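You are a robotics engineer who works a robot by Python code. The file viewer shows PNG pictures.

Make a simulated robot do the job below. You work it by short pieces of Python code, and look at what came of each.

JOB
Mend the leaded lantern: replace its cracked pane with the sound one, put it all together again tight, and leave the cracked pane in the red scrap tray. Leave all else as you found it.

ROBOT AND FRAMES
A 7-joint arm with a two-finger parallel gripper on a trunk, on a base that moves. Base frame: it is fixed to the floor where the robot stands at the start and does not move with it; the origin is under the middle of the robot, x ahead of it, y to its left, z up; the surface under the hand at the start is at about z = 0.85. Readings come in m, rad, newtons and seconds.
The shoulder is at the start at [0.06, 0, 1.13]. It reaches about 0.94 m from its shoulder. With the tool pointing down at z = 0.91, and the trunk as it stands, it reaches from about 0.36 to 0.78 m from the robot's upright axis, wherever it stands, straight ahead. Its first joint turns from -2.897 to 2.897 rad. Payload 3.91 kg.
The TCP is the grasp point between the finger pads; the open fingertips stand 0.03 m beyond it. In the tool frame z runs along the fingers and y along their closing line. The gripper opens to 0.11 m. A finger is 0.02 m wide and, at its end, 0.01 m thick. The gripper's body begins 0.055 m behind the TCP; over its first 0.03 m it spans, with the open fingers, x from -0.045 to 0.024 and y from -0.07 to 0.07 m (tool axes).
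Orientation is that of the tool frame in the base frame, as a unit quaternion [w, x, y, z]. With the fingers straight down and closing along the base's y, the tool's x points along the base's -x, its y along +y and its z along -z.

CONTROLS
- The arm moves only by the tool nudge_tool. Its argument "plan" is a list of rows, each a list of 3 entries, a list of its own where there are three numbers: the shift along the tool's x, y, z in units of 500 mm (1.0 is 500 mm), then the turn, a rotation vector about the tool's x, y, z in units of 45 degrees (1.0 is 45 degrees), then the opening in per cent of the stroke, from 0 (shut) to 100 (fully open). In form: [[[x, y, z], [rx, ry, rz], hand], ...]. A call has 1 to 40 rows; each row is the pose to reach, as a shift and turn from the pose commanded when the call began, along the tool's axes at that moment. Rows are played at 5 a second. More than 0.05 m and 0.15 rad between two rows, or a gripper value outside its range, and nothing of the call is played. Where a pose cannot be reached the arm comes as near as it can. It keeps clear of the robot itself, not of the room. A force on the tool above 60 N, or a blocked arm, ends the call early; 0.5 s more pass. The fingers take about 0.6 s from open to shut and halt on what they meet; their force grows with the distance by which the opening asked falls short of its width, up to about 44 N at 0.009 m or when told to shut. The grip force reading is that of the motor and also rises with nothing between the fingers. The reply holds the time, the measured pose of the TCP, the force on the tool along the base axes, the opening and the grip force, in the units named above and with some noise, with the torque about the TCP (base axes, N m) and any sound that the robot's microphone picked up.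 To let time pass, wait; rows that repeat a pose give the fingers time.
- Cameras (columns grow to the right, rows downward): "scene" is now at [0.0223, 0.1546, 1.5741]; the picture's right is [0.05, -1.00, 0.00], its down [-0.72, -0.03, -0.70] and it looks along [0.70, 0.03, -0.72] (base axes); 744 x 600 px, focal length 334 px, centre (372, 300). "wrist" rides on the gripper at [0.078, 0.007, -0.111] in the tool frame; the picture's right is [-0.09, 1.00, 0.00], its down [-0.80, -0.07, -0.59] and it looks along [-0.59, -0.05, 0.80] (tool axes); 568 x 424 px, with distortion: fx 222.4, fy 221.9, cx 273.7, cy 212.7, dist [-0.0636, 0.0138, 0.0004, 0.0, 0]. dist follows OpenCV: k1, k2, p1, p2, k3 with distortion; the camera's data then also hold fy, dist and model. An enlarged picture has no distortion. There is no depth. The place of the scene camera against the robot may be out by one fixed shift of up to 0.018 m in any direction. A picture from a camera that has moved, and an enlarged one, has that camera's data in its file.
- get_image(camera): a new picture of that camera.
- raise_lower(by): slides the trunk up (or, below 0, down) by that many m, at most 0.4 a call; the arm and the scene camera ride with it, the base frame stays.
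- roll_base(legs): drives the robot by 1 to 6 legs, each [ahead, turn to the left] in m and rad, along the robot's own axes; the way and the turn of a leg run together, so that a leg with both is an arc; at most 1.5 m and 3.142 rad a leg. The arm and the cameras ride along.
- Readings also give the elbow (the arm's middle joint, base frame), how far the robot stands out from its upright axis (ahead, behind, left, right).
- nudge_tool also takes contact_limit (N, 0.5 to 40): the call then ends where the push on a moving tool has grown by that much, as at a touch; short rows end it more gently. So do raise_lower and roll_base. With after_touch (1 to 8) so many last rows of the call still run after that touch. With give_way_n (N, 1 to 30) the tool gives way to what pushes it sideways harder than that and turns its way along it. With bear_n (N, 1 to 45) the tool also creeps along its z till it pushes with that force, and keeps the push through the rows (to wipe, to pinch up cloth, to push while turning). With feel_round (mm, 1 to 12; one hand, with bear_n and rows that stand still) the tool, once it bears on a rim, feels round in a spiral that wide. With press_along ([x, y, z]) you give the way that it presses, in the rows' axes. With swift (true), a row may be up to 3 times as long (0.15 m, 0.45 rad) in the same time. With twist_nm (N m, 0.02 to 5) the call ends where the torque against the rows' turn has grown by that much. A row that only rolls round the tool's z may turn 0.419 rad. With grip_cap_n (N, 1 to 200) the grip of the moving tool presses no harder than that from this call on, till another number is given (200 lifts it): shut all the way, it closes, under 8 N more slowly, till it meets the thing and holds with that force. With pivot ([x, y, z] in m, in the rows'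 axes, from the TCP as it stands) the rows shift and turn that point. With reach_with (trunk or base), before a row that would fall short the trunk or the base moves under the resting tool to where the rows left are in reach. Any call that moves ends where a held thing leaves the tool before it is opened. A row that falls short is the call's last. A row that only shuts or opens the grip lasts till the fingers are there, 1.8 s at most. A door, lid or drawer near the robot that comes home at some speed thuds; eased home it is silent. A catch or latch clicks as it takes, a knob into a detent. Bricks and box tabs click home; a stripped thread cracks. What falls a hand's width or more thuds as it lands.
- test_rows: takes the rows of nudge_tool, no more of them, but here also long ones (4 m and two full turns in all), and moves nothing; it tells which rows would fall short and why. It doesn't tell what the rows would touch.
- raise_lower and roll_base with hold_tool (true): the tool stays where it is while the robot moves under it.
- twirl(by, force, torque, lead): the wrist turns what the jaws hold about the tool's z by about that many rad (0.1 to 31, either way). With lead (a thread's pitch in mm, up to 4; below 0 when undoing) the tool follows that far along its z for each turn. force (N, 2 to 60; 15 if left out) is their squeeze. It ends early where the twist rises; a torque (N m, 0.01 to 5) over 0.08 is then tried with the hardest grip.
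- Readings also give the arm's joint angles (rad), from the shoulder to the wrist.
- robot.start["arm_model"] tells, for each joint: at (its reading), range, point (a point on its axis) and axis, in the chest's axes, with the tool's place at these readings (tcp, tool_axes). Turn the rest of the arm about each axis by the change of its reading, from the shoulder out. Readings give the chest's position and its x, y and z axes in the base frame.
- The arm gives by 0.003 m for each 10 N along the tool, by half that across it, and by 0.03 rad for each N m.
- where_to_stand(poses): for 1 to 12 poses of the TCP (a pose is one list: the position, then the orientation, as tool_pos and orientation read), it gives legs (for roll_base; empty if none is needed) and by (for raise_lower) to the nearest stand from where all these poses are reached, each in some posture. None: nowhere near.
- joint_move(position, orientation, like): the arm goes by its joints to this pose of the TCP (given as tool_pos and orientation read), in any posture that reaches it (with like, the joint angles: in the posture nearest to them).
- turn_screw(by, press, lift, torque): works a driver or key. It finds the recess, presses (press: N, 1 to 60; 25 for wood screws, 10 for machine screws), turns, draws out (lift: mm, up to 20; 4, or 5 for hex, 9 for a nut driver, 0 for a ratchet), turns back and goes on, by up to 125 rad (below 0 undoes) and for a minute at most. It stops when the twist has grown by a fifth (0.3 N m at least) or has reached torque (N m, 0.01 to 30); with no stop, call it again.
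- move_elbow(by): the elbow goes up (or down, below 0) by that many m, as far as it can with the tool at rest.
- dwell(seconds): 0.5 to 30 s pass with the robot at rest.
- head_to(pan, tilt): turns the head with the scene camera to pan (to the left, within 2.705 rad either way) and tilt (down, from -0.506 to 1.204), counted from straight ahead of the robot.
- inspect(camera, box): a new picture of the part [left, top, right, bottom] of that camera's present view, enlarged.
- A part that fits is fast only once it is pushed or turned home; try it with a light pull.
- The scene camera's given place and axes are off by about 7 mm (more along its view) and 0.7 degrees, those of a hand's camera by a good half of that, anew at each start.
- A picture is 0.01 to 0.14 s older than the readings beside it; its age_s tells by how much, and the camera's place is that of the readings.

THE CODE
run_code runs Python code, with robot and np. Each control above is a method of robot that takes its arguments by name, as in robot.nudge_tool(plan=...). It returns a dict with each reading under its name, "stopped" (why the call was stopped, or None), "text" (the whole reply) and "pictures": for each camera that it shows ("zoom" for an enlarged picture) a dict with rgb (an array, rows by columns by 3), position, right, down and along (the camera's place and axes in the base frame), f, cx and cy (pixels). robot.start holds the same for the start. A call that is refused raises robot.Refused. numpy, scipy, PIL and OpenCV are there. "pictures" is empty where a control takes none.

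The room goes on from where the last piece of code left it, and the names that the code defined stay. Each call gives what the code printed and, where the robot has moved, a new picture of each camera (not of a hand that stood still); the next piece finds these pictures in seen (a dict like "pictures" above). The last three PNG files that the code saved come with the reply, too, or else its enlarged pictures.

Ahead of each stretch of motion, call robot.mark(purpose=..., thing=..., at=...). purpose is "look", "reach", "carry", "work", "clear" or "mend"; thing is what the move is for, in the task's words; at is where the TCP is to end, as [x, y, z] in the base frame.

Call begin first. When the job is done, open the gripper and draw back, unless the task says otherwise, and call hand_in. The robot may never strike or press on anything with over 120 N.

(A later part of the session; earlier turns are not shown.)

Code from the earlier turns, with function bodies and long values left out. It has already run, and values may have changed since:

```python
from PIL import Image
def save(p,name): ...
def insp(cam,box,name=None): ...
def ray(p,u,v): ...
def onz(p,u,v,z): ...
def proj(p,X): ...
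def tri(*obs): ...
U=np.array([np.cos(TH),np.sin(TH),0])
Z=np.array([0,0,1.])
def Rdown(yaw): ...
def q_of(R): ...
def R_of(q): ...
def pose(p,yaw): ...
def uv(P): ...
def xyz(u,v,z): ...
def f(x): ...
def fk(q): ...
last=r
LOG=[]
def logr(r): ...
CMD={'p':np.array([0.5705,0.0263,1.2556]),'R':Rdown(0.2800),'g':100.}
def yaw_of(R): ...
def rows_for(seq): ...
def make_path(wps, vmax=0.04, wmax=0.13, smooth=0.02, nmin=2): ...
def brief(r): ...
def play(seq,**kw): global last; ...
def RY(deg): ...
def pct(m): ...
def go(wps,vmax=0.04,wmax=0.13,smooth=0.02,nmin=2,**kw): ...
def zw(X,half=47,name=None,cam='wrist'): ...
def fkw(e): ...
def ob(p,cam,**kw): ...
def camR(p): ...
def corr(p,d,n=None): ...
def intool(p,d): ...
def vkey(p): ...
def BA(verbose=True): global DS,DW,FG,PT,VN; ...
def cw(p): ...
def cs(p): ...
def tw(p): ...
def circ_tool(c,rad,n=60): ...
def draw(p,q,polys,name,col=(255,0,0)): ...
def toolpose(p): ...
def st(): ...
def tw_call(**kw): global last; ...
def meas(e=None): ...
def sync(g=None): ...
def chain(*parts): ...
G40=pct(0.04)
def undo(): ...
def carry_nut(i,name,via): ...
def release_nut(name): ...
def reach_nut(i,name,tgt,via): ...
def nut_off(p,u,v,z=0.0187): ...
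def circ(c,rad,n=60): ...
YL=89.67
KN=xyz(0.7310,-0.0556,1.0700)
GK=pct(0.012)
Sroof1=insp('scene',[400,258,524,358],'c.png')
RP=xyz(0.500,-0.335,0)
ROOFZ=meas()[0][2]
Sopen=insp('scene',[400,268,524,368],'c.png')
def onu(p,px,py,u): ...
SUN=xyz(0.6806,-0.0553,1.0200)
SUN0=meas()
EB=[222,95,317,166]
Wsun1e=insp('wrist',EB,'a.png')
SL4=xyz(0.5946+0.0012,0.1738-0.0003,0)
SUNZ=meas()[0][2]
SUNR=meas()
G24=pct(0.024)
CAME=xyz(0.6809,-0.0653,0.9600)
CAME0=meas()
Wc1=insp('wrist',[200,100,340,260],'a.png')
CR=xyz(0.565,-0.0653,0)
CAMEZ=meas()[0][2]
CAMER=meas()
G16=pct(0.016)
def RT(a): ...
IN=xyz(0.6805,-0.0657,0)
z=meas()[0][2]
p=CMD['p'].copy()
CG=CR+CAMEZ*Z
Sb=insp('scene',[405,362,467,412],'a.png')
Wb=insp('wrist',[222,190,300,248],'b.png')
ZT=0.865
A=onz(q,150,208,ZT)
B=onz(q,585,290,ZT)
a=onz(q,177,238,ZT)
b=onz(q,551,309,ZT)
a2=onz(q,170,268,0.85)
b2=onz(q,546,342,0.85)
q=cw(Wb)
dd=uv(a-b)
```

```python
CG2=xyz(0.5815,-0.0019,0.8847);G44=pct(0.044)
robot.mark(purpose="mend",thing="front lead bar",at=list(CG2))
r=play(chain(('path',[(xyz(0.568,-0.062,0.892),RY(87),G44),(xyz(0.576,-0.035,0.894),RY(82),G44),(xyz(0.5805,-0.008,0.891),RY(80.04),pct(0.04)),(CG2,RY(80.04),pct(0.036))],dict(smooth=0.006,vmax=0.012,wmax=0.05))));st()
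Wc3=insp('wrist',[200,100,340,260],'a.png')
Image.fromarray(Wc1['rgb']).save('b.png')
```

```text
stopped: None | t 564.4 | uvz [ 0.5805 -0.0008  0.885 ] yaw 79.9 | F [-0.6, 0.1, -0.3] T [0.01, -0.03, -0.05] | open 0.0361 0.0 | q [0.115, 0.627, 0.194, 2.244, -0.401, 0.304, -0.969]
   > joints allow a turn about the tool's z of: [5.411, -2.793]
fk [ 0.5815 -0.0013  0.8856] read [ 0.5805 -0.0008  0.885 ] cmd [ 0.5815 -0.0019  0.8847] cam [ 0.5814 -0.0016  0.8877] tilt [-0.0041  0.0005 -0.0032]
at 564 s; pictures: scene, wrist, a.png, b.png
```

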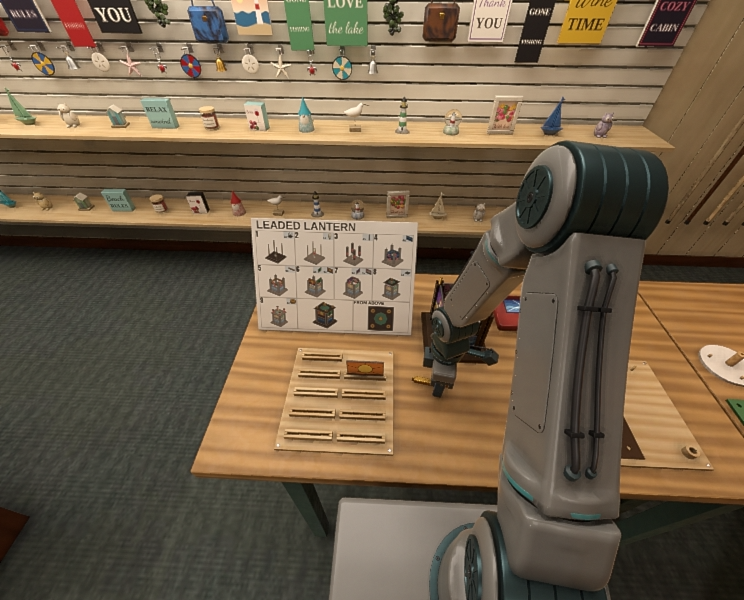

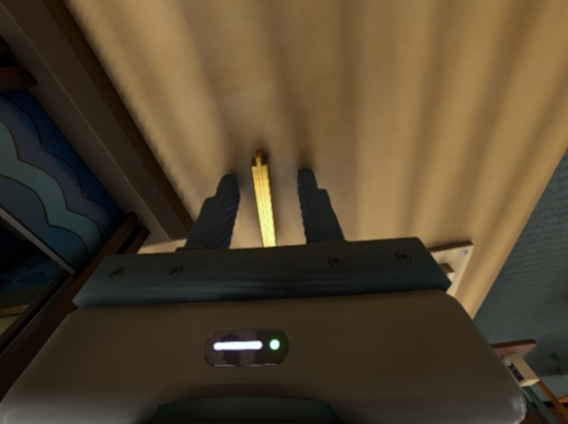

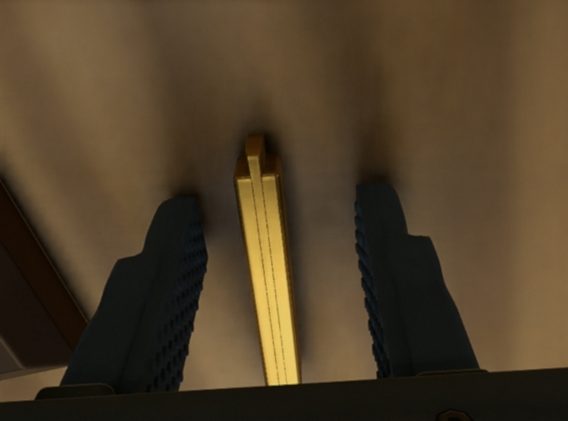

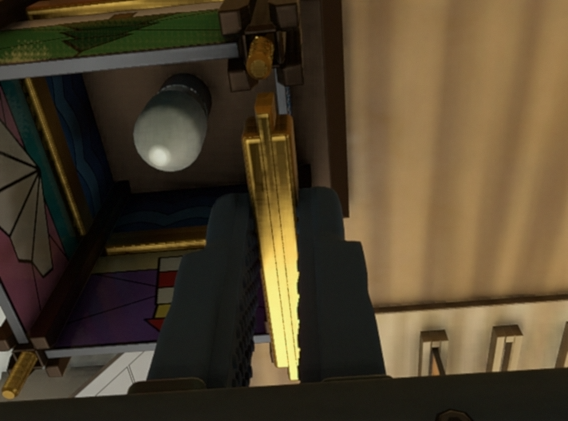

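```python
BB=[215,120,310,191]
Wa=insp('wrist',BB,'a.png');Sa=insp('scene',[395,358,457,408],'c.png')
r=robot.dwell(seconds=0.5);print(r['text'])
Wb2=insp('wrist',BB,'b.png')
```

```text
clock: 564.9
tool_pos: [0.5573, 0.1623, 0.8851]
orientation: [0.002, 0.745, -0.667, 0.0]
ft_force: [-0.1, 0.0, -0.4]
mean force: [-0.09, -0.15, -0.05]
ft_torque: [0.03, -0.01, 0.01]
opening: 0.0361
gripper_force: 0.1
joint angles: [0.115, 0.627, 0.194, 2.246, -0.401, 0.304, -0.969]
elbow: [0.4437, 0.0838, 1.4149]
trunk travel left (down, up): [-0.573, 0.037]
robot x, y, heading: [0.14, 0.0214, 0.282]
stands out: [0.502, 0.25, 0.258, 0.258]
chest position: [0.1385, 0.0196, 1.1285]
chest axes: [[0.9605, 0.2782, -0.0001], [-0.2782, 0.9605, -0.0001], [0.0, 0.0001, 1.0]]
head pan, tilt: [0.047, 0.799]
at 565 s; pictures: scene, wrist, a.png, c.png, b.png
```

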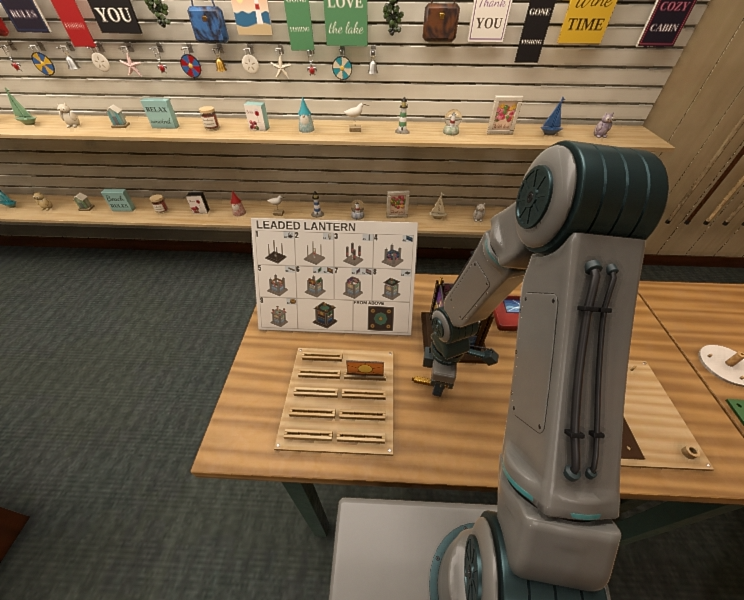

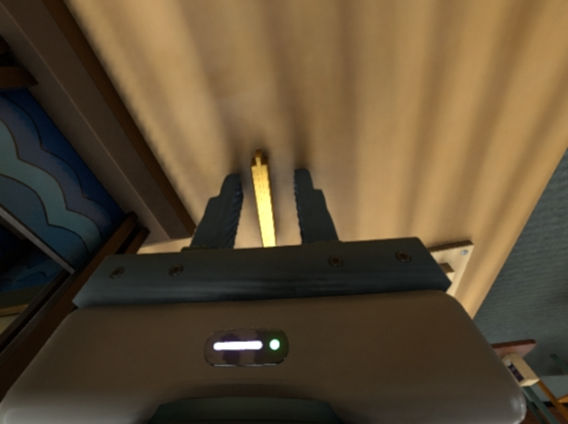

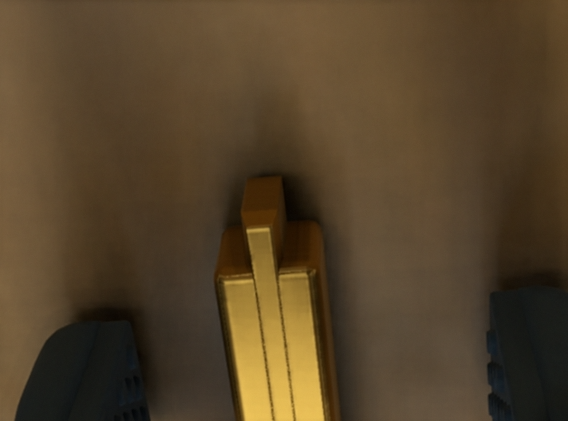

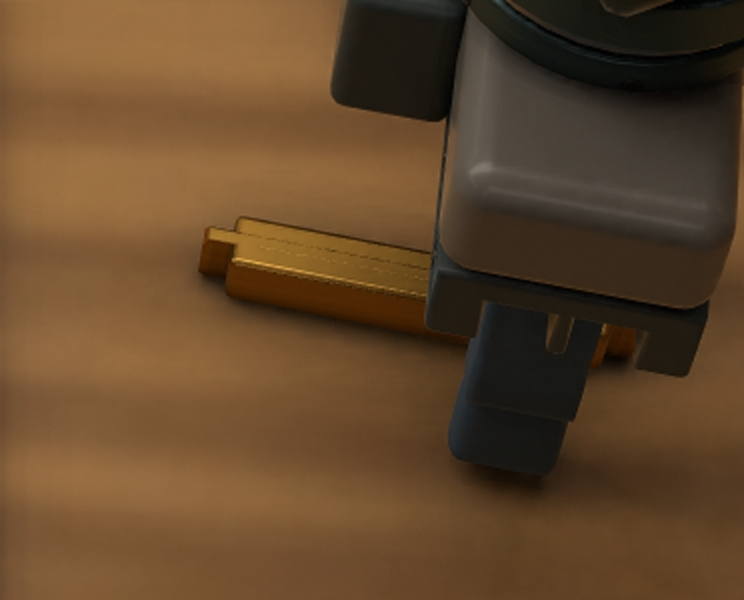

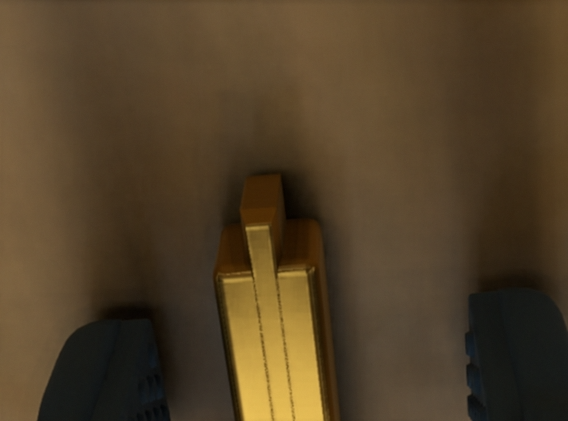

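```python
now=onz(tw(Wb2),263,175,0.0345);ref=onz(tw(Wc1),266,94,0.0345)
far=onz(tw(Wc3),283,384,0.0195);nr=onz(tw(Wc3),255,157,0.0195)
print(now,ref,far,nr,onz(tw(Wc1),263,117,0.0195),onz(tw(Wc1),294,378,0.0195))
dx=now[0]-ref[0];dy=(far[1]+nr[1])/2;ang=np.degrees(np.arctan2(nr[1]-far[1],nr[0]-far[0]));print(dx,dy,ang)
CG3=CMD['p']+CMD['R'].apply([dx,dy,0]);Y3=80.04-ang;print(uv(CG3),Y3)
robot.mark(purpose="mend",thing="front lead bar",at=list(CG3))
mid=(CG3+CMD['p'])/2
r=play([(mid,RY((80.04+Y3)/2),pct(0.032)),(CG3,RY(Y3),pct(0.026)),(CG3,RY(Y3),0)],grip_cap_n=30);st()
Wc4=insp('wrist',[200,100,340,260],'a.png')
```

```text
[ 0.0241 -0.0037  0.0345] [0.0336 0.0002 0.0345] [-0.0516 -0.0039  0.0195] [ 0.0237 -0.003   0.0195] [0.033  0.0001 0.0195] [-0.0493 -0.0002  0.0195]
-0.009424395723656082 -0.003436724562891399 0.7180200812081377
[0.5865 0.0068 0.8847] 79.32197991879187
stopped: None | t 566.9 | uvz [0.5859 0.0069 0.8852] yaw 79.4 | F [-0.5, -0.7, 1.1] T [0.0, -0.01, -0.01] | open 0.011 25.2 | q [0.093, 0.634, 0.195, 2.227, -0.393, 0.316, -0.948]
   > joints allow a turn about the tool's z of: [5.411, -2.793]
fk [0.5858 0.0075 0.8853] read [0.5859 0.0069 0.8852] cmd [0.5865 0.0068 0.8847] cam [0.586  0.008  0.8866] tilt [-0.0053  0.002   0.0016]
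at 567 s; pictures: scene, wrist, a.png
```

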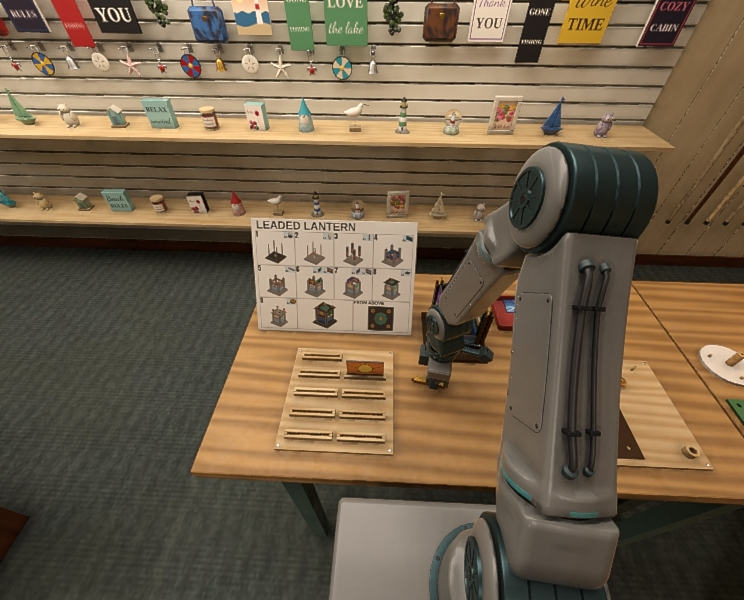

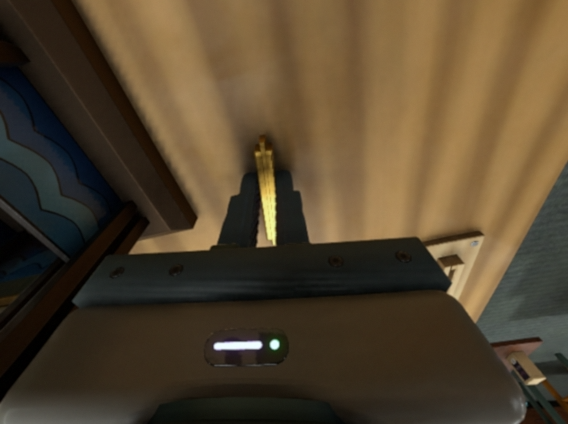

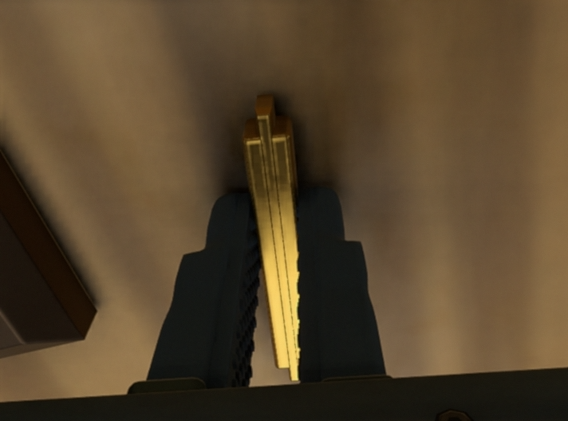

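```python
robot.mark(purpose="carry",thing="front lead bar",at=list(CAME))
IN=xyz(0.6806,-0.0657,0)
r=play(chain(('path',[(xyz(0.578,0.003,0.915),RY(Y3),0),(xyz(0.575,-0.03,1.035),RY(86),0),(xyz(0.645,-0.062,1.095),RY(YL),0),(IN+1.09*Z,RY(YL),0),(IN+1.072*Z,RY(YL),0)],dict(smooth=0.010,vmax=0.03))));st()
Wc5=insp('wrist',EB,'a.png')
Sc5=insp('scene',[430,275,505,335],'b.png')
```

```text
stopped: None | t 569.8 | uvz [ 0.6808 -0.0647  1.0722] yaw 89.5 | F [-0.2, -0.7, -1.0] T [-0.05, 0.0, 0.04] | open 0.011 25.3 | q [0.428, 0.44, 0.431, 1.826, -0.223, 0.927, -1.463]
   > joints allow a turn about the tool's z of: [5.585, -2.269]
fk [ 0.6806 -0.0643  1.071 ] read [ 0.6808 -0.0647  1.0722] cmd [ 0.6806 -0.0657  1.072 ] cam [ 0.6816 -0.0632  1.0734] tilt [ 0.0002  0.0039 -0.0024]
at 570 s; pictures: scene, wrist, a.png, b.png
```

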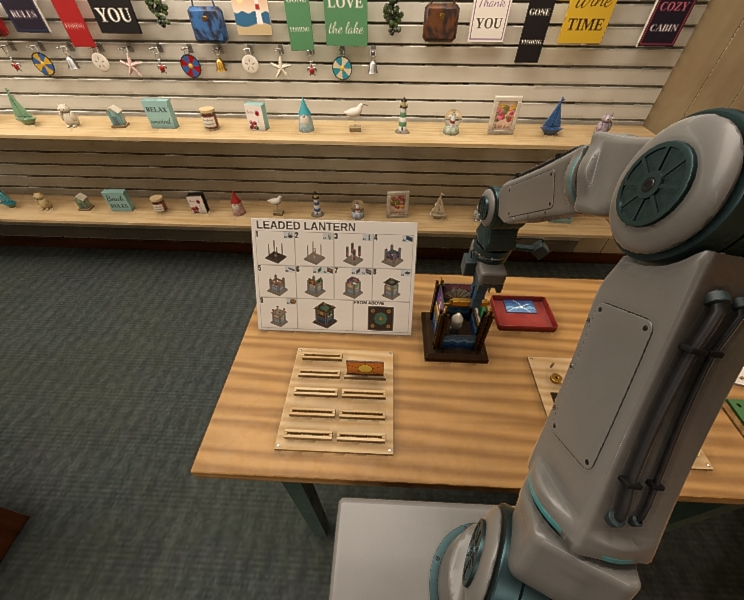

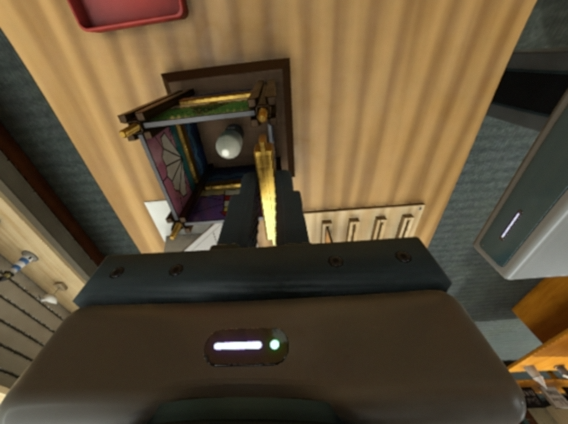

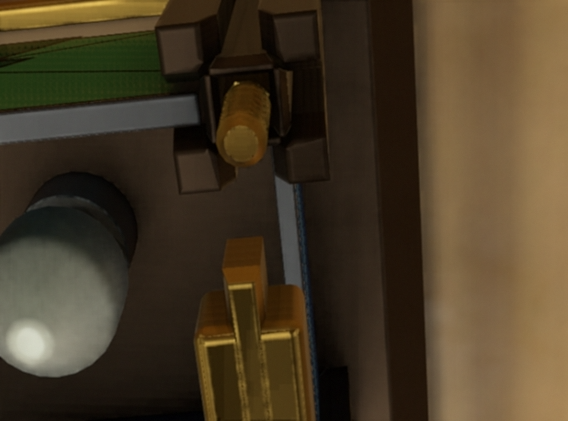

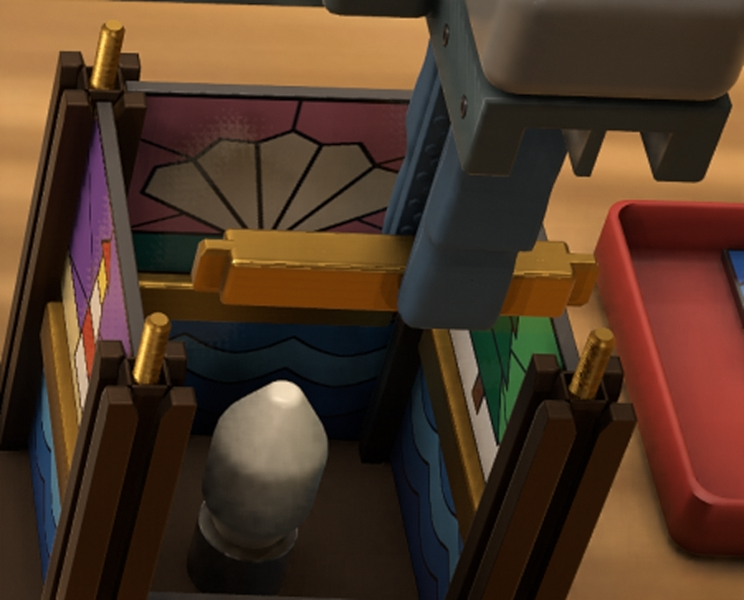

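```python
T=tw(Wc5);zc=meas()[0][2]
print('rod',onz(T,240,144,zc-1.0263),'tongue',onz(T,244,238,0.034),onz(T,242,285,0.019))
q=cs(Sc5);print([uv(onu(q,*px,0.6748)) for px in [(228,266),(222,304),(572,279),(562,317)]])
print([uv(onu(q,*px,0.6808)) for px in [(157,319),(601,335)]])
```

```text
rod [ 0.0407 -0.0002  0.0459] tongue [ 0.0336 -0.0001  0.034 ] [0.0335 0.0003 0.019 ]
[array([ 0.6748, -0.0161,  1.0502]), array([ 0.6748, -0.0169,  1.0381]), array([ 0.6748, -0.0914,  1.0494]), array([ 0.6748, -0.0922,  1.0373])]
[array([ 0.6808, -0.0051,  1.0262]), array([ 0.6808, -0.1051,  1.0255])]
at 570 s; pictures: none, as the robot has not moved
```

```python
robot.mark(purpose="work",thing="front lead bar",at=list(CAME))
IN=xyz(0.6807,-0.0655,0)
r=play([(IN+z*Z,RY(YL),0) for z in (1.066,1.056,1.048,1.044,1.041,1.038,1.034,1.026,1.01,0.99,0.972,0.966,0.9625,0.960,0.958,0.956)],contact_limit=5);st()
Wc6=insp('wrist',[200,120,340,260],'a.png')
Sc6=insp('scene',[420,290,513,365],'b.png');print(uv(CAME0[0]))
```

```text
stopped: stopped in row 16: the force on the tool changed by as much as was asked; the commanded pose now lies on the row's line, as far along as the tool got | t 575.6 | uvz [ 0.6796 -0.0653  0.9619] yaw 89.5 | F [-1.0, 0.3, 1.5] T [-0.05, -0.02, 0.03] | open 0.011 25.8 | q [0.365, 0.618, 0.353, 1.904, -0.326, 0.675, -1.381]
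   > joints allow a turn about the tool's z of: [5.585, -2.269]
   > stopped in row 16: the force on the tool changed by as much as was asked; the commanded pose now lies on the row's line, as far along as the tool got
fk [ 0.6805 -0.0646  0.962 ] read [ 0.6796 -0.0653  0.9619] cmd [ 0.6796 -0.0653  0.9619] cam [ 0.6794 -0.0647  0.963 ] tilt [ 0.0007 -0.0034  0.0003]
[ 0.6803 -0.0649  0.9604]
at 576 s; pictures: scene, wrist, a.png, b.png
```

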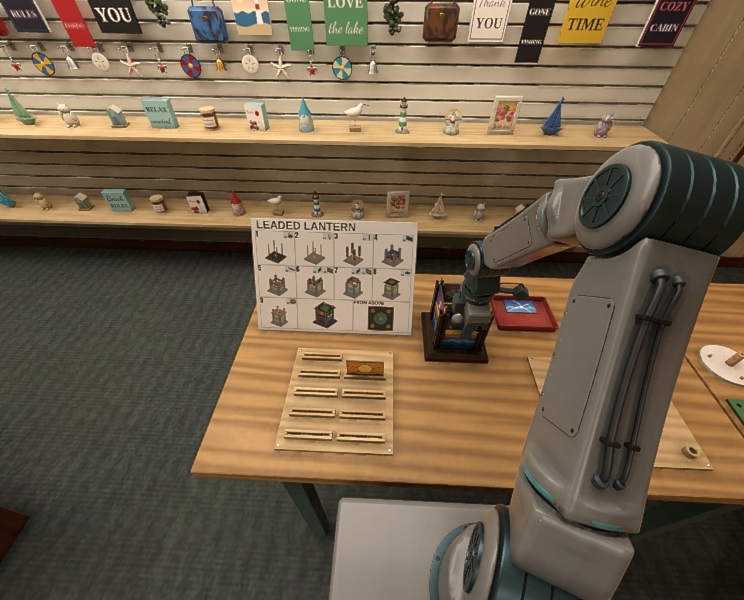

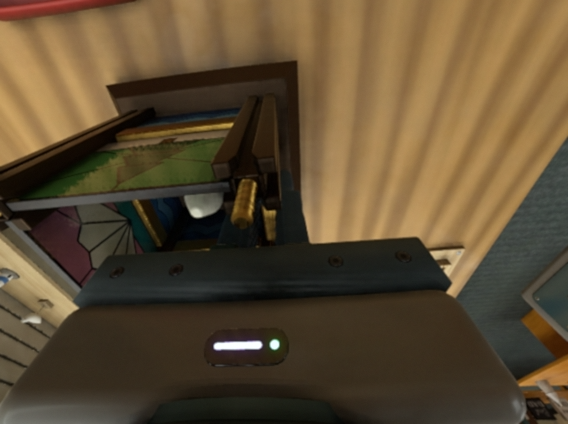

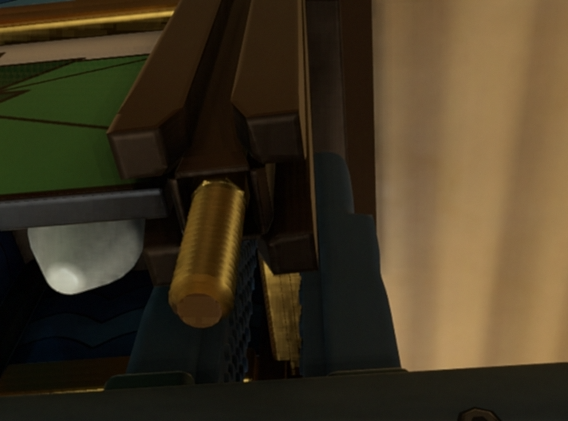

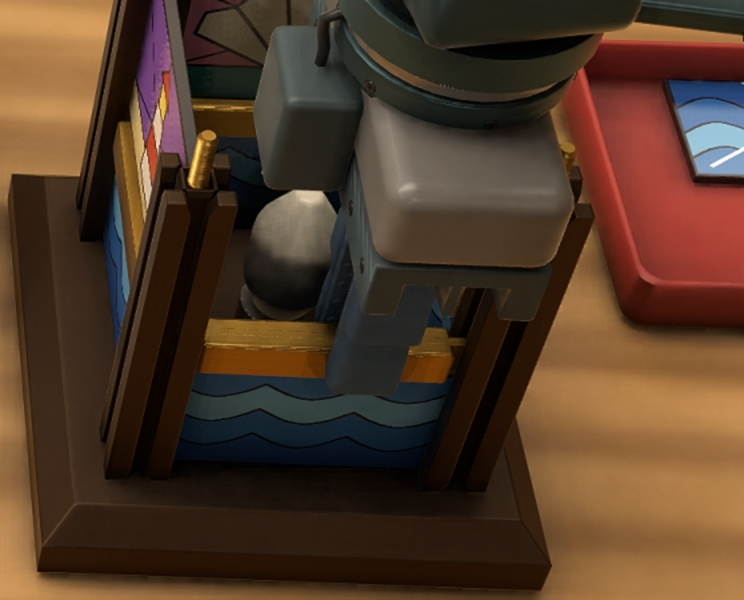

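```python
z=meas()[0][2];CMD['p']=IN+z*Z;CMD['R']=RY(YL);p=CMD['p'].copy()
G20=pct(0.021);G30=pct(0.030)
robot.mark(purpose="clear",thing="front lead bar",at=list(IN+0.995*Z))
r=play([(p,RY(YL),G20),(p+0.004*Z,RY(YL),G20),(p+0.015*Z,RY(YL),G20),(p+0.03*Z,RY(YL),G20)])
SG=SL4+SUNZ*Z;print(uv(SG),uv(SUNR[0]))
robot.mark(purpose="reach",thing="upper front pane (sun)",at=list(SG))
r=play(chain(('path',[(IN+1.03*Z,RY(YL),G20),(xyz(0.61,-0.055,1.04),RY(YL),G24),(xyz(0.596,0.13,1.025),RY(YL),G30),(SG+0.05*Z,RY(YL),G30),(SG+0.03*Z,RY(YL),G30)],dict(smooth=0.012,vmax=0.035)),
   [(SG+dz*Z,RY(YL),G30) for dz in (0.023,0.015,0.008,0.003,0)]));st()
Ws=insp('wrist',EB,'a.png')
Ss=insp('scene',[420,290,513,365],'b.png')
Image.fromarray(Wsun1e['rgb']).save('c.png')
```

```text
stopped: None | t 577.3 | uvz [ 0.6796 -0.0633  0.991 ] yaw 89.5 | F [0.3, 0.3, -0.9] T [0.01, 0.0, 0.03] | open 0.0209 0.0 | q [0.384, 0.565, 0.379, 1.895, -0.298, 0.737, -1.4]
   > joints allow a turn about the tool's z of: [5.585, -2.269]
[0.5958 0.1735 0.9388] [0.5962 0.1738 0.9388]
stopped: None | t 581.1 | uvz [0.5953 0.173  0.9373] yaw 89.5 | F [0.6, -1.1, 0.6] T [0.01, 0.01, -0.01] | open 0.0301 0.1 | q [-0.141, 0.602, 0.382, 2.056, -0.403, 0.557, -0.756]
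   > joints allow a turn about the tool's z of: [5.061, -2.793]
fk [0.5958 0.1732 0.9379] read [0.5953 0.173  0.9373] cmd [0.5958 0.1735 0.9388] cam [0.5957 0.1742 0.9385] tilt [ 0.0012  0.0044 -0.0031]
at 581 s; pictures: scene, wrist, a.png, b.png, c.png
```

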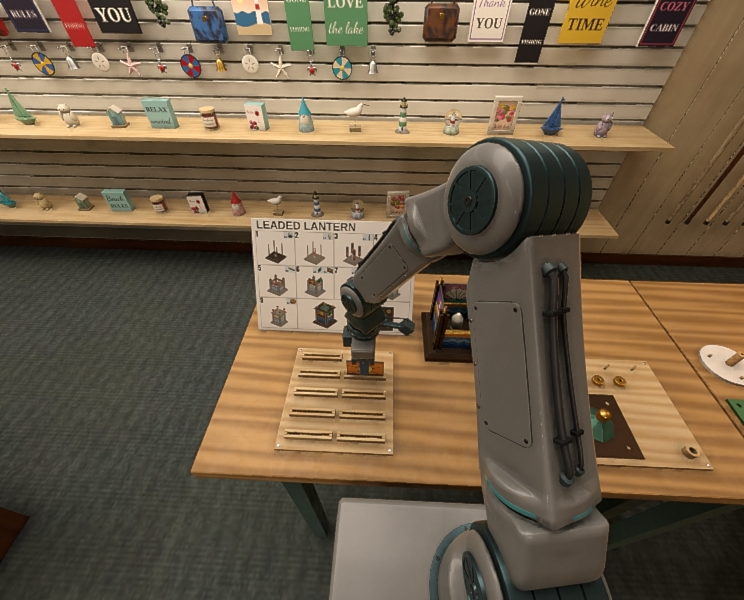

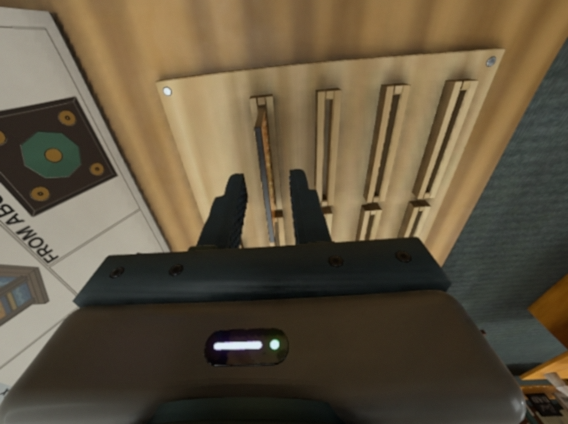

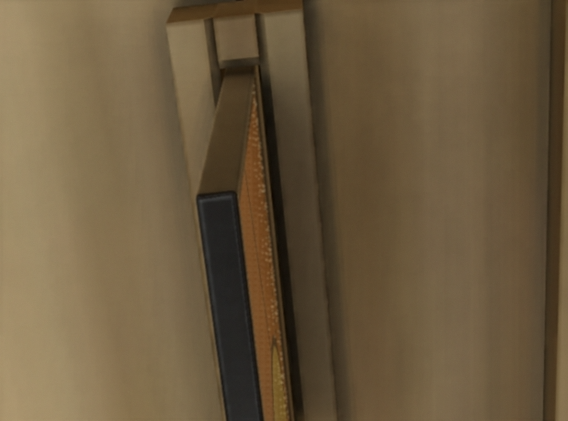

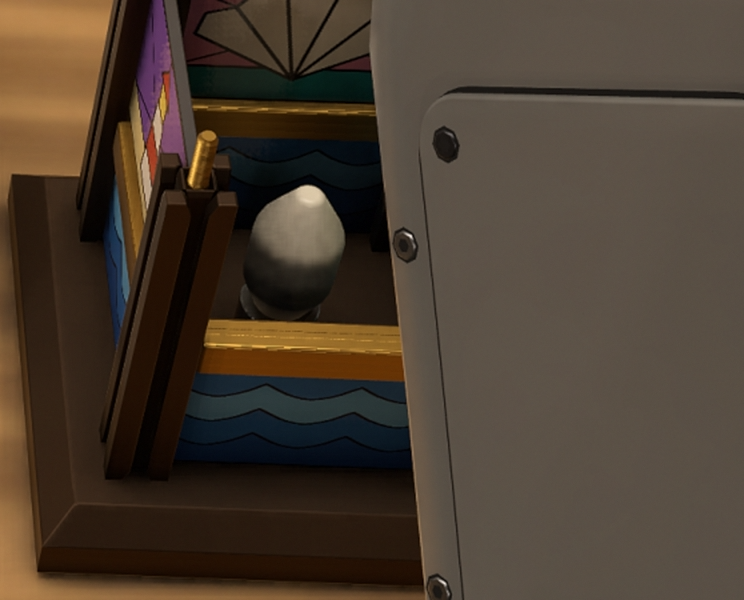

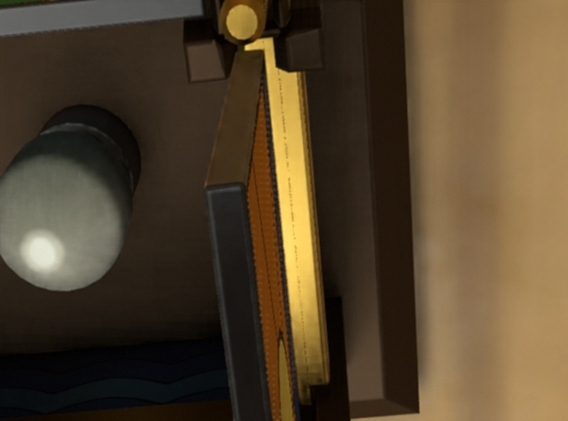

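```python
SG2=SG+0.0008*U
robot.mark(purpose="carry",thing="upper front pane (sun)",at=list(SUN))
r=play([(SG2,RY(YL),0)],grip_cap_n=30);st()
r=play([(SG2+dz*Z,RY(YL),0) for dz in (0.003,0.009,0.017,0.024)],contact_limit=8);st()
if not r['stopped']:
    IN=xyz(0.6807,-0.0553,0)
    r=play(chain(('path',[(SG2+0.08*Z,RY(YL),0),(xyz(0.605,0.06,1.12),RY(YL),0),(xyz(0.66,-0.045,1.145),RY(YL),0),(IN+1.135*Z,RY(YL),0),(IN+1.116*Z,RY(YL),0)],dict(smooth=0.010,vmax=0.03))));st()
    Ws=insp('wrist',[222,75,317,146],'a.png')
    Ss=insp('scene',[430,265,515,333],'b.png')
```

```text
stopped: None | t 582.7 | uvz [0.5957 0.1727 0.9371] yaw 89.5 | F [-0.2, 0.8, 1.1] T [0.0, 0.0, 0.01] | open 0.0029 27.2 | q [-0.141, 0.604, 0.382, 2.054, -0.403, 0.557, -0.757]
   > joints allow a turn about the tool's z of: [5.061, -2.793]
fk [0.5962 0.1734 0.9375] read [0.5957 0.1727 0.9371] cmd [0.5966 0.1735 0.9388] cam [0.596  0.1741 0.9383] tilt [ 0.0018  0.0047 -0.0026]
stopped: None | t 584.2 | uvz [0.5968 0.1725 0.9608] yaw 89.5 | F [0.4, 0.0, 0.2] T [0.01, 0.0, 0.04] | open 0.0029 27.4 | q [-0.113, 0.555, 0.415, 2.049, -0.372, 0.611, -0.785]
   > joints allow a turn about the tool's z of: [5.061, -2.793]
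fk [0.5967 0.1732 0.9616] read [0.5968 0.1725 0.9608] cmd [0.5966 0.1735 0.9628] cam [0.5969 0.1736 0.963 ] tilt [ 0.0016  0.0041 -0.0015]
stopped: None | t 587.4 | uvz [ 0.6799 -0.0567  1.1138] yaw 89.5 | F [-0.7, -0.1, -0.2] T [0.0, 0.0, -0.02] | open 0.0029 27.0 | q [0.389, 0.377, 0.4, 1.773, -0.164, 1.028, -1.494]
   > joints allow a turn about the tool's z of: [5.585, -2.269]
fk [ 0.6809 -0.0553  1.1143] read [ 0.6799 -0.0567  1.1138] cmd [ 0.6807 -0.0553  1.116 ] cam [ 0.6812 -0.0564  1.1143] tilt [ 0.0026  0.004  -0.0023]
at 587 s; pictures: scene, wrist, a.png, b.png
```

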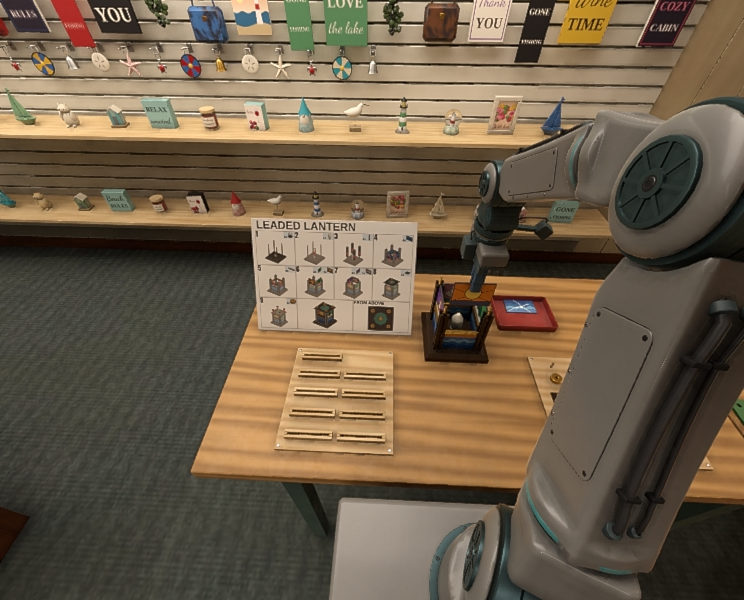

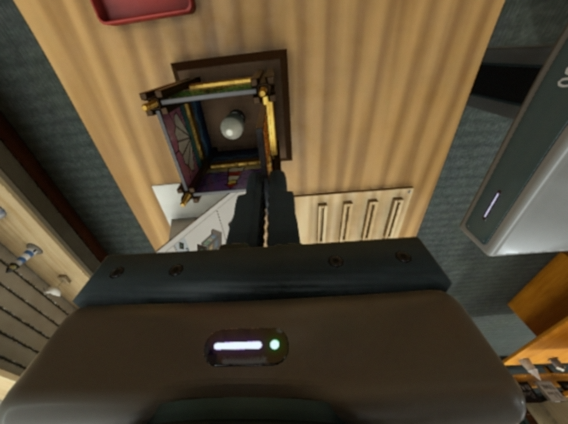

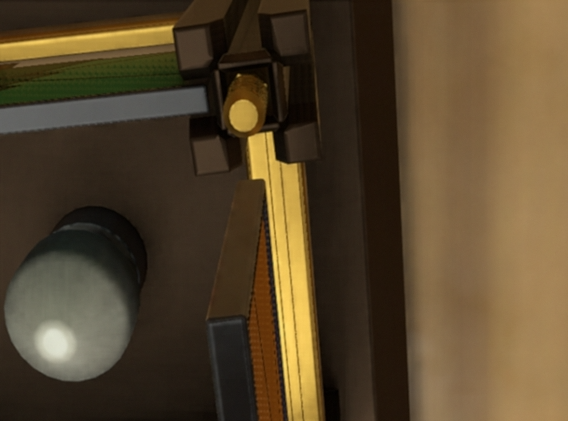

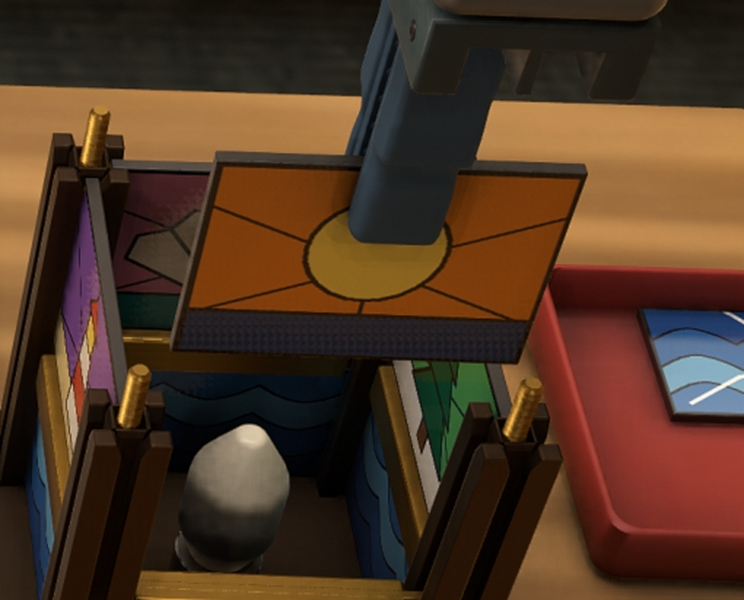

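```python
T=tw(Ws);zc=meas()[0][2]
print('rod',onz(T,243,115,zc-1.0263),'foot',onz(T,252,181,0.078),'top',onz(T,227,318,0.0125))
q=cs(Ss);print([uv(onu(q,*px,0.679)) for px in [(220,163),(586,177),(177,350),(518,363)]])
print([uv(onu(q,*px,0.6808)) for px in [(139,372),(531,386)]])
```

```text
rod [ 0.0503 -0.0006  0.0878] foot [0.0436 0.0003 0.078 ] top [0.0436 0.0004 0.0125]
[array([ 0.679 , -0.0122,  1.1003]), array([ 0.679 , -0.0988,  1.0993]), array([ 0.679 , -0.013 ,  1.0357]), array([ 0.679 , -0.0992,  1.0347])]
[array([ 0.6808, -0.0053,  1.0252]), array([ 0.6808, -0.1054,  1.0245])]
at 587 s; pictures: none, as the robot has not moved
```

```python
robot.mark(purpose="work",thing="upper front pane (sun)",at=list(SUN))
IN=xyz(0.6812,-0.0552,0)
r=play([(IN+z*Z,RY(YL),0) for z in (1.110,1.100,1.092,1.088,1.085,1.082,1.078,1.070,1.055,1.04,1.028,1.023,1.020,1.018,1.016,1.014)],contact_limit=5);st()
Ws=insp('wrist',[180,60,360,260],'a.png')
Ss=insp('scene',[400,268,524,368],'b.png');print(uv(SUN0[0]))
```

```text
stopped: stopped in row 15: the force on the tool changed by as much as was asked; the commanded pose now lies on the row's line, as far along as the tool got | t 592.5 | uvz [ 0.6819 -0.0563  1.0188] yaw 89.5 | F [-0.3, 0.4, 1.4] T [-0.01, 0.0, 0.03] | open 0.0029 27.1 | q [0.351, 0.513, 0.358, 1.873, -0.237, 0.803, -1.435]
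   > joints allow a turn about the tool's z of: [5.585, -2.269]
   > stopped in row 15: the force on the tool changed by as much as was asked; the commanded pose now lies on the row's line, as far along as the tool got
fk [ 0.6807 -0.0548  1.0191] read [ 0.6819 -0.0563  1.0188] cmd [ 0.6819 -0.0563  1.0188] cam [ 0.6806 -0.0548  1.0201] tilt [-0.0003  0.0003  0.0009]
[ 0.6807 -0.0542  1.0205]
at 592 s; pictures: scene, wrist, a.png, b.png
```

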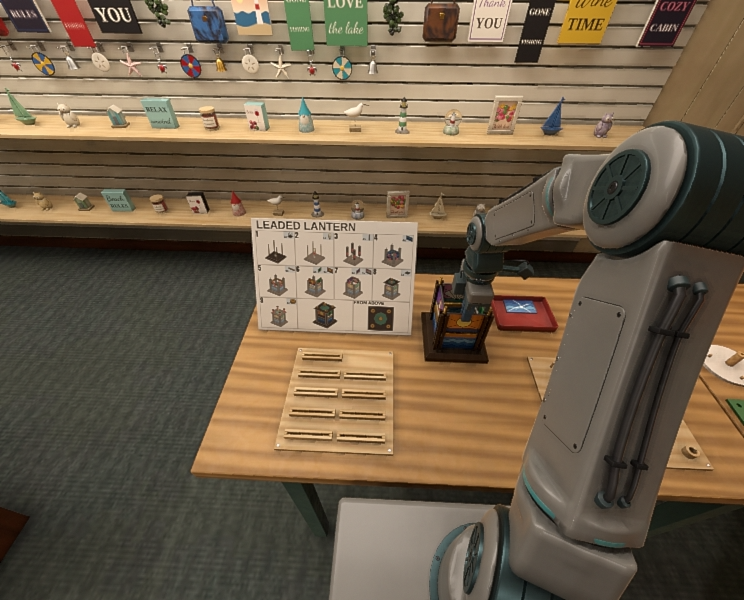

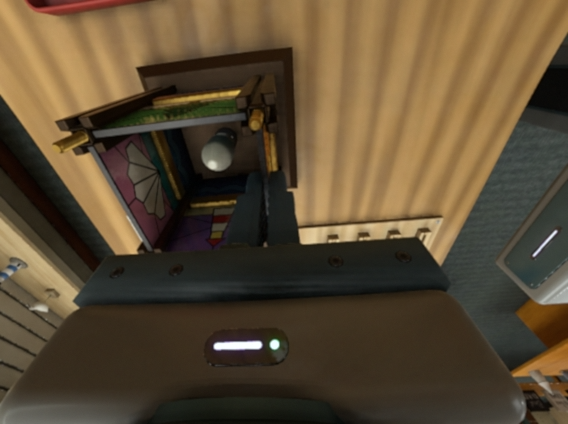

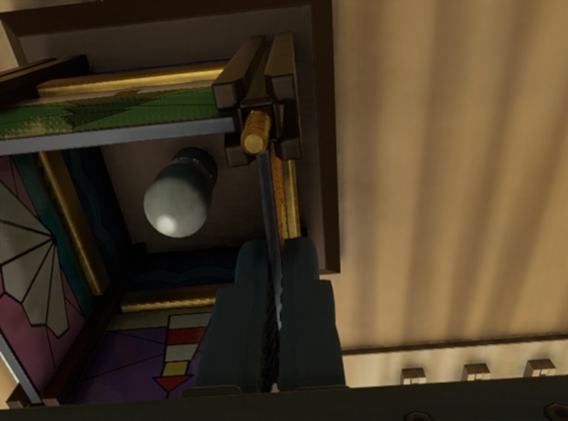

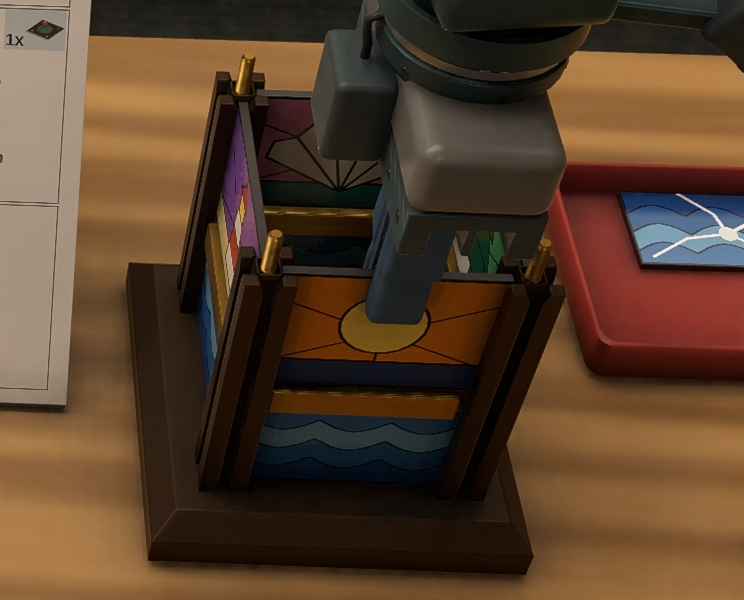

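```python
z=meas()[0][2];CMD['p']=IN+z*Z;CMD['R']=RY(YL);p=CMD['p'].copy()
robot.mark(purpose="clear",thing="upper front pane (sun)",at=list(IN+1.05*Z))
r=play([(p,RY(YL),G20),(p+0.004*Z,RY(YL),G20),(p+0.015*Z,RY(YL),G20),(p+0.03*Z,RY(YL),G20)],grip_cap_n=200)
RG=RP+ROOFZ*Z;G46=pct(0.046)
robot.mark(purpose="reach",thing="roof of the lantern",at=list(RG))
r=play(chain(('path',[(IN+1.085*Z,RY(YL),G20),(xyz(0.59,-0.19,1.075),RY(YL),G40),(xyz(0.505,-0.325,1.0),RY(YL),G46),(RG+0.05*Z,RY(YL),G46),(RG+0.03*Z,RY(YL),G46)],dict(smooth=0.012,vmax=0.035)),
   [(RG+dz*Z,RY(YL),G46) for dz in (0.023,0.015,0.008,0.003,0)]));st()
Wr=insp('wrist',[140,40,380,219],'a.png')
Sr=insp('scene',[400,268,524,368],'b.png')
Image.fromarray(Sopen['rgb']).save('c.png')
```

```text
stopped: None | t 593.8 | uvz [ 0.6816 -0.0552  1.0485] yaw 89.5 | F [0.0, 0.0, -0.1] T [0.0, -0.03, 0.0] | open 0.0213 0.1 | q [0.365, 0.464, 0.375, 1.85, -0.213, 0.869, -1.454]
   > joints allow a turn about the tool's z of: [5.585, -2.269]
stopped: None | t 598.0 | uvz [ 0.4996 -0.3345  0.9208] yaw 89.6 | F [0.4, 0.7, -0.4] T [0.02, 0.0, 0.0] | open 0.0463 0.0 | q [0.951, 0.604, 0.178, 2.077, -0.213, 0.48, -2.182]
   > joints allow a turn about the tool's z of: [6.283, -1.571]
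fk [ 0.5007 -0.3343  0.9213] read [ 0.4996 -0.3345  0.9208] cmd [ 0.5    -0.335   0.9204] cam [ 0.5004 -0.3338  0.9222] tilt [0.0042 0.001  0.0003]
at 598 s; pictures: scene, wrist, a.png, b.png, c.png
```

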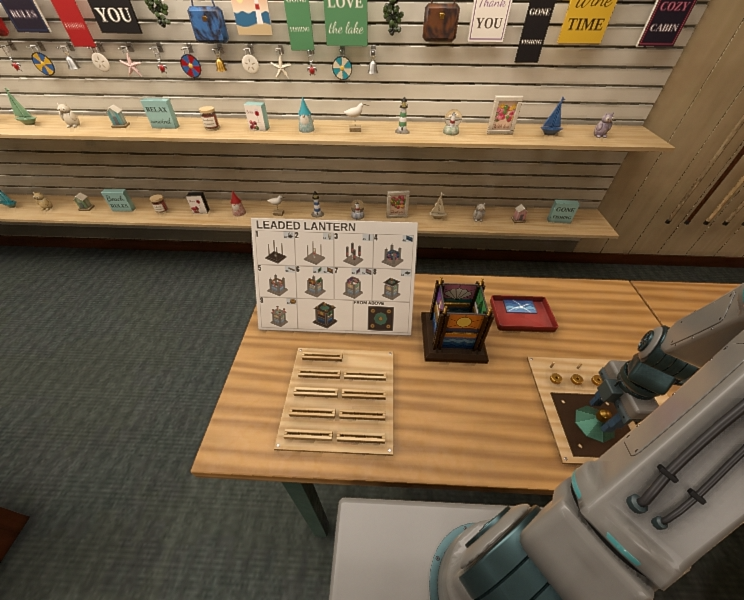

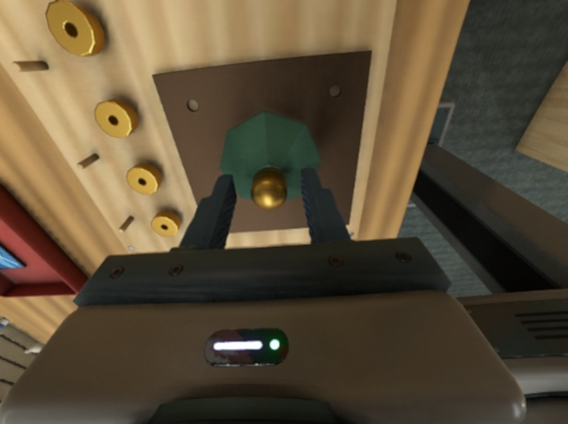

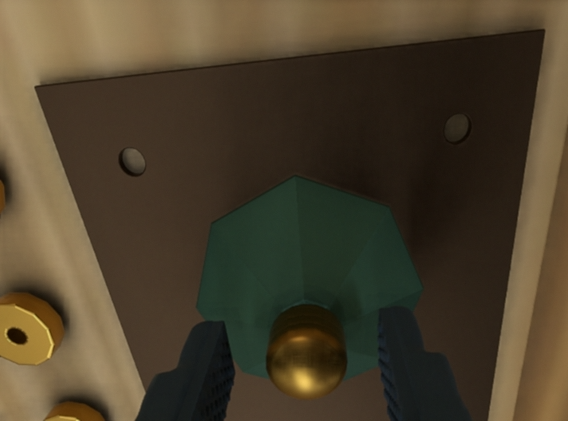

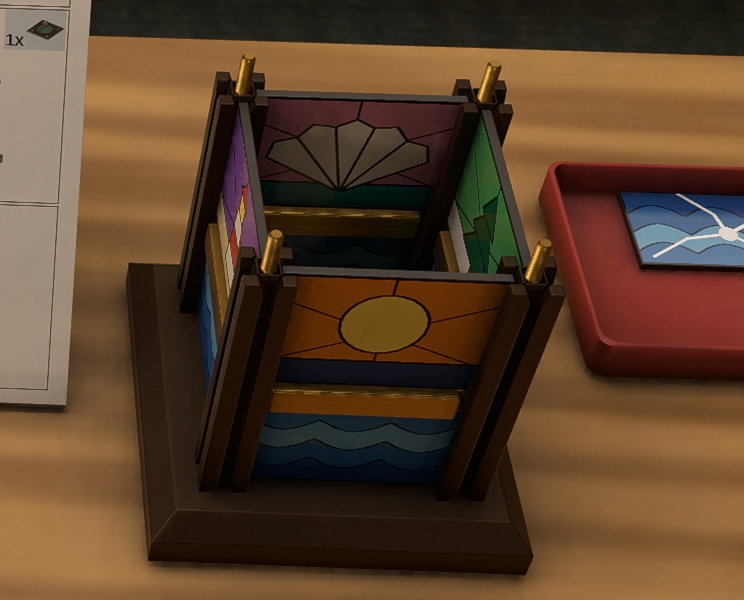

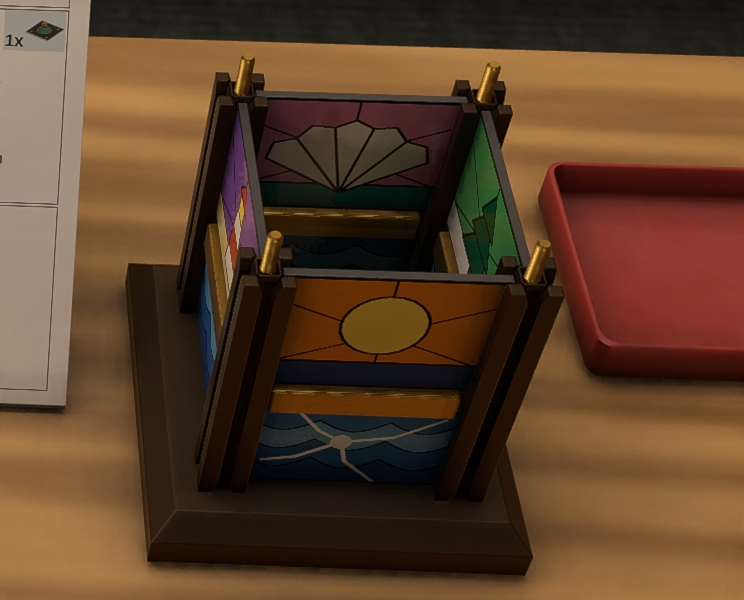

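```python
RG2=RG+xyz(-0.0011,-0.0015,0)
robot.mark(purpose="carry",thing="roof of the lantern",at=list(KN))
r=play([(RG2,RY(YL),pct(0.034)),(RG2,RY(YL),GK)]);st()
r=play(chain([(RG2+dz*Z,RY(YL),GK) for dz in (0.003,0.012)],('path',[(RG2+0.07*Z,RY(YL),GK),(xyz(0.585,-0.235,1.10),RY(YL),GK),(xyz(0.70,-0.09,1.125),RY(YL),GK),(KN+0.045*Z,RY(YL),GK),(KN+0.034*Z,RY(YL),GK)],dict(vmax=0.032,smooth=0.012)),[(KN+dz*Z,RY(YL),GK) for dz in (0.029,0.026)]));st()
Wr=insp('wrist',[140,40,380,219],'a.png')
Sr=insp('scene',[400,258,524,358],'b.png')
Image.fromarray(Sroof1['rgb']).save('c.png')
```

```text
stopped: None | t 599.0 | uvz [ 0.4995 -0.3356  0.9207] yaw 89.5 | F [-0.2, -0.5, 0.9] T [-0.01, 0.0, 0.01] | open 0.0226 43.6 | q [0.951, 0.602, 0.173, 2.08, -0.218, 0.473, -2.18]
   > joints allow a turn about the tool's z of: [6.283, -1.571]
fk [ 0.4991 -0.3364  0.9213] read [ 0.4995 -0.3356  0.9207] cmd [ 0.4989 -0.3365  0.9204] cam [ 0.4987 -0.3369  0.9213] tilt [-0.0023 -0.002  -0.0012]
stopped: None | t 603.6 | uvz [ 0.7306 -0.0545  1.0969] yaw 89.5 | F [0.7, 0.5, -3.2] T [-0.02, -0.03, 0.01] | open 0.0226 43.9 | q [0.342, 0.517, 0.391, 1.613, -0.218, 1.056, -1.456]
   > joints allow a turn about the tool's z of: [5.411, -2.094]
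fk [ 0.7305 -0.0535  1.0959] read [ 0.7306 -0.0545  1.0969] cmd [ 0.731  -0.0556  1.096 ] cam [ 0.7295 -0.0557  1.0976] tilt [-0.0003  0.0015 -0.0006]
at 604 s; pictures: scene, wrist, a.png, b.png, c.png
```

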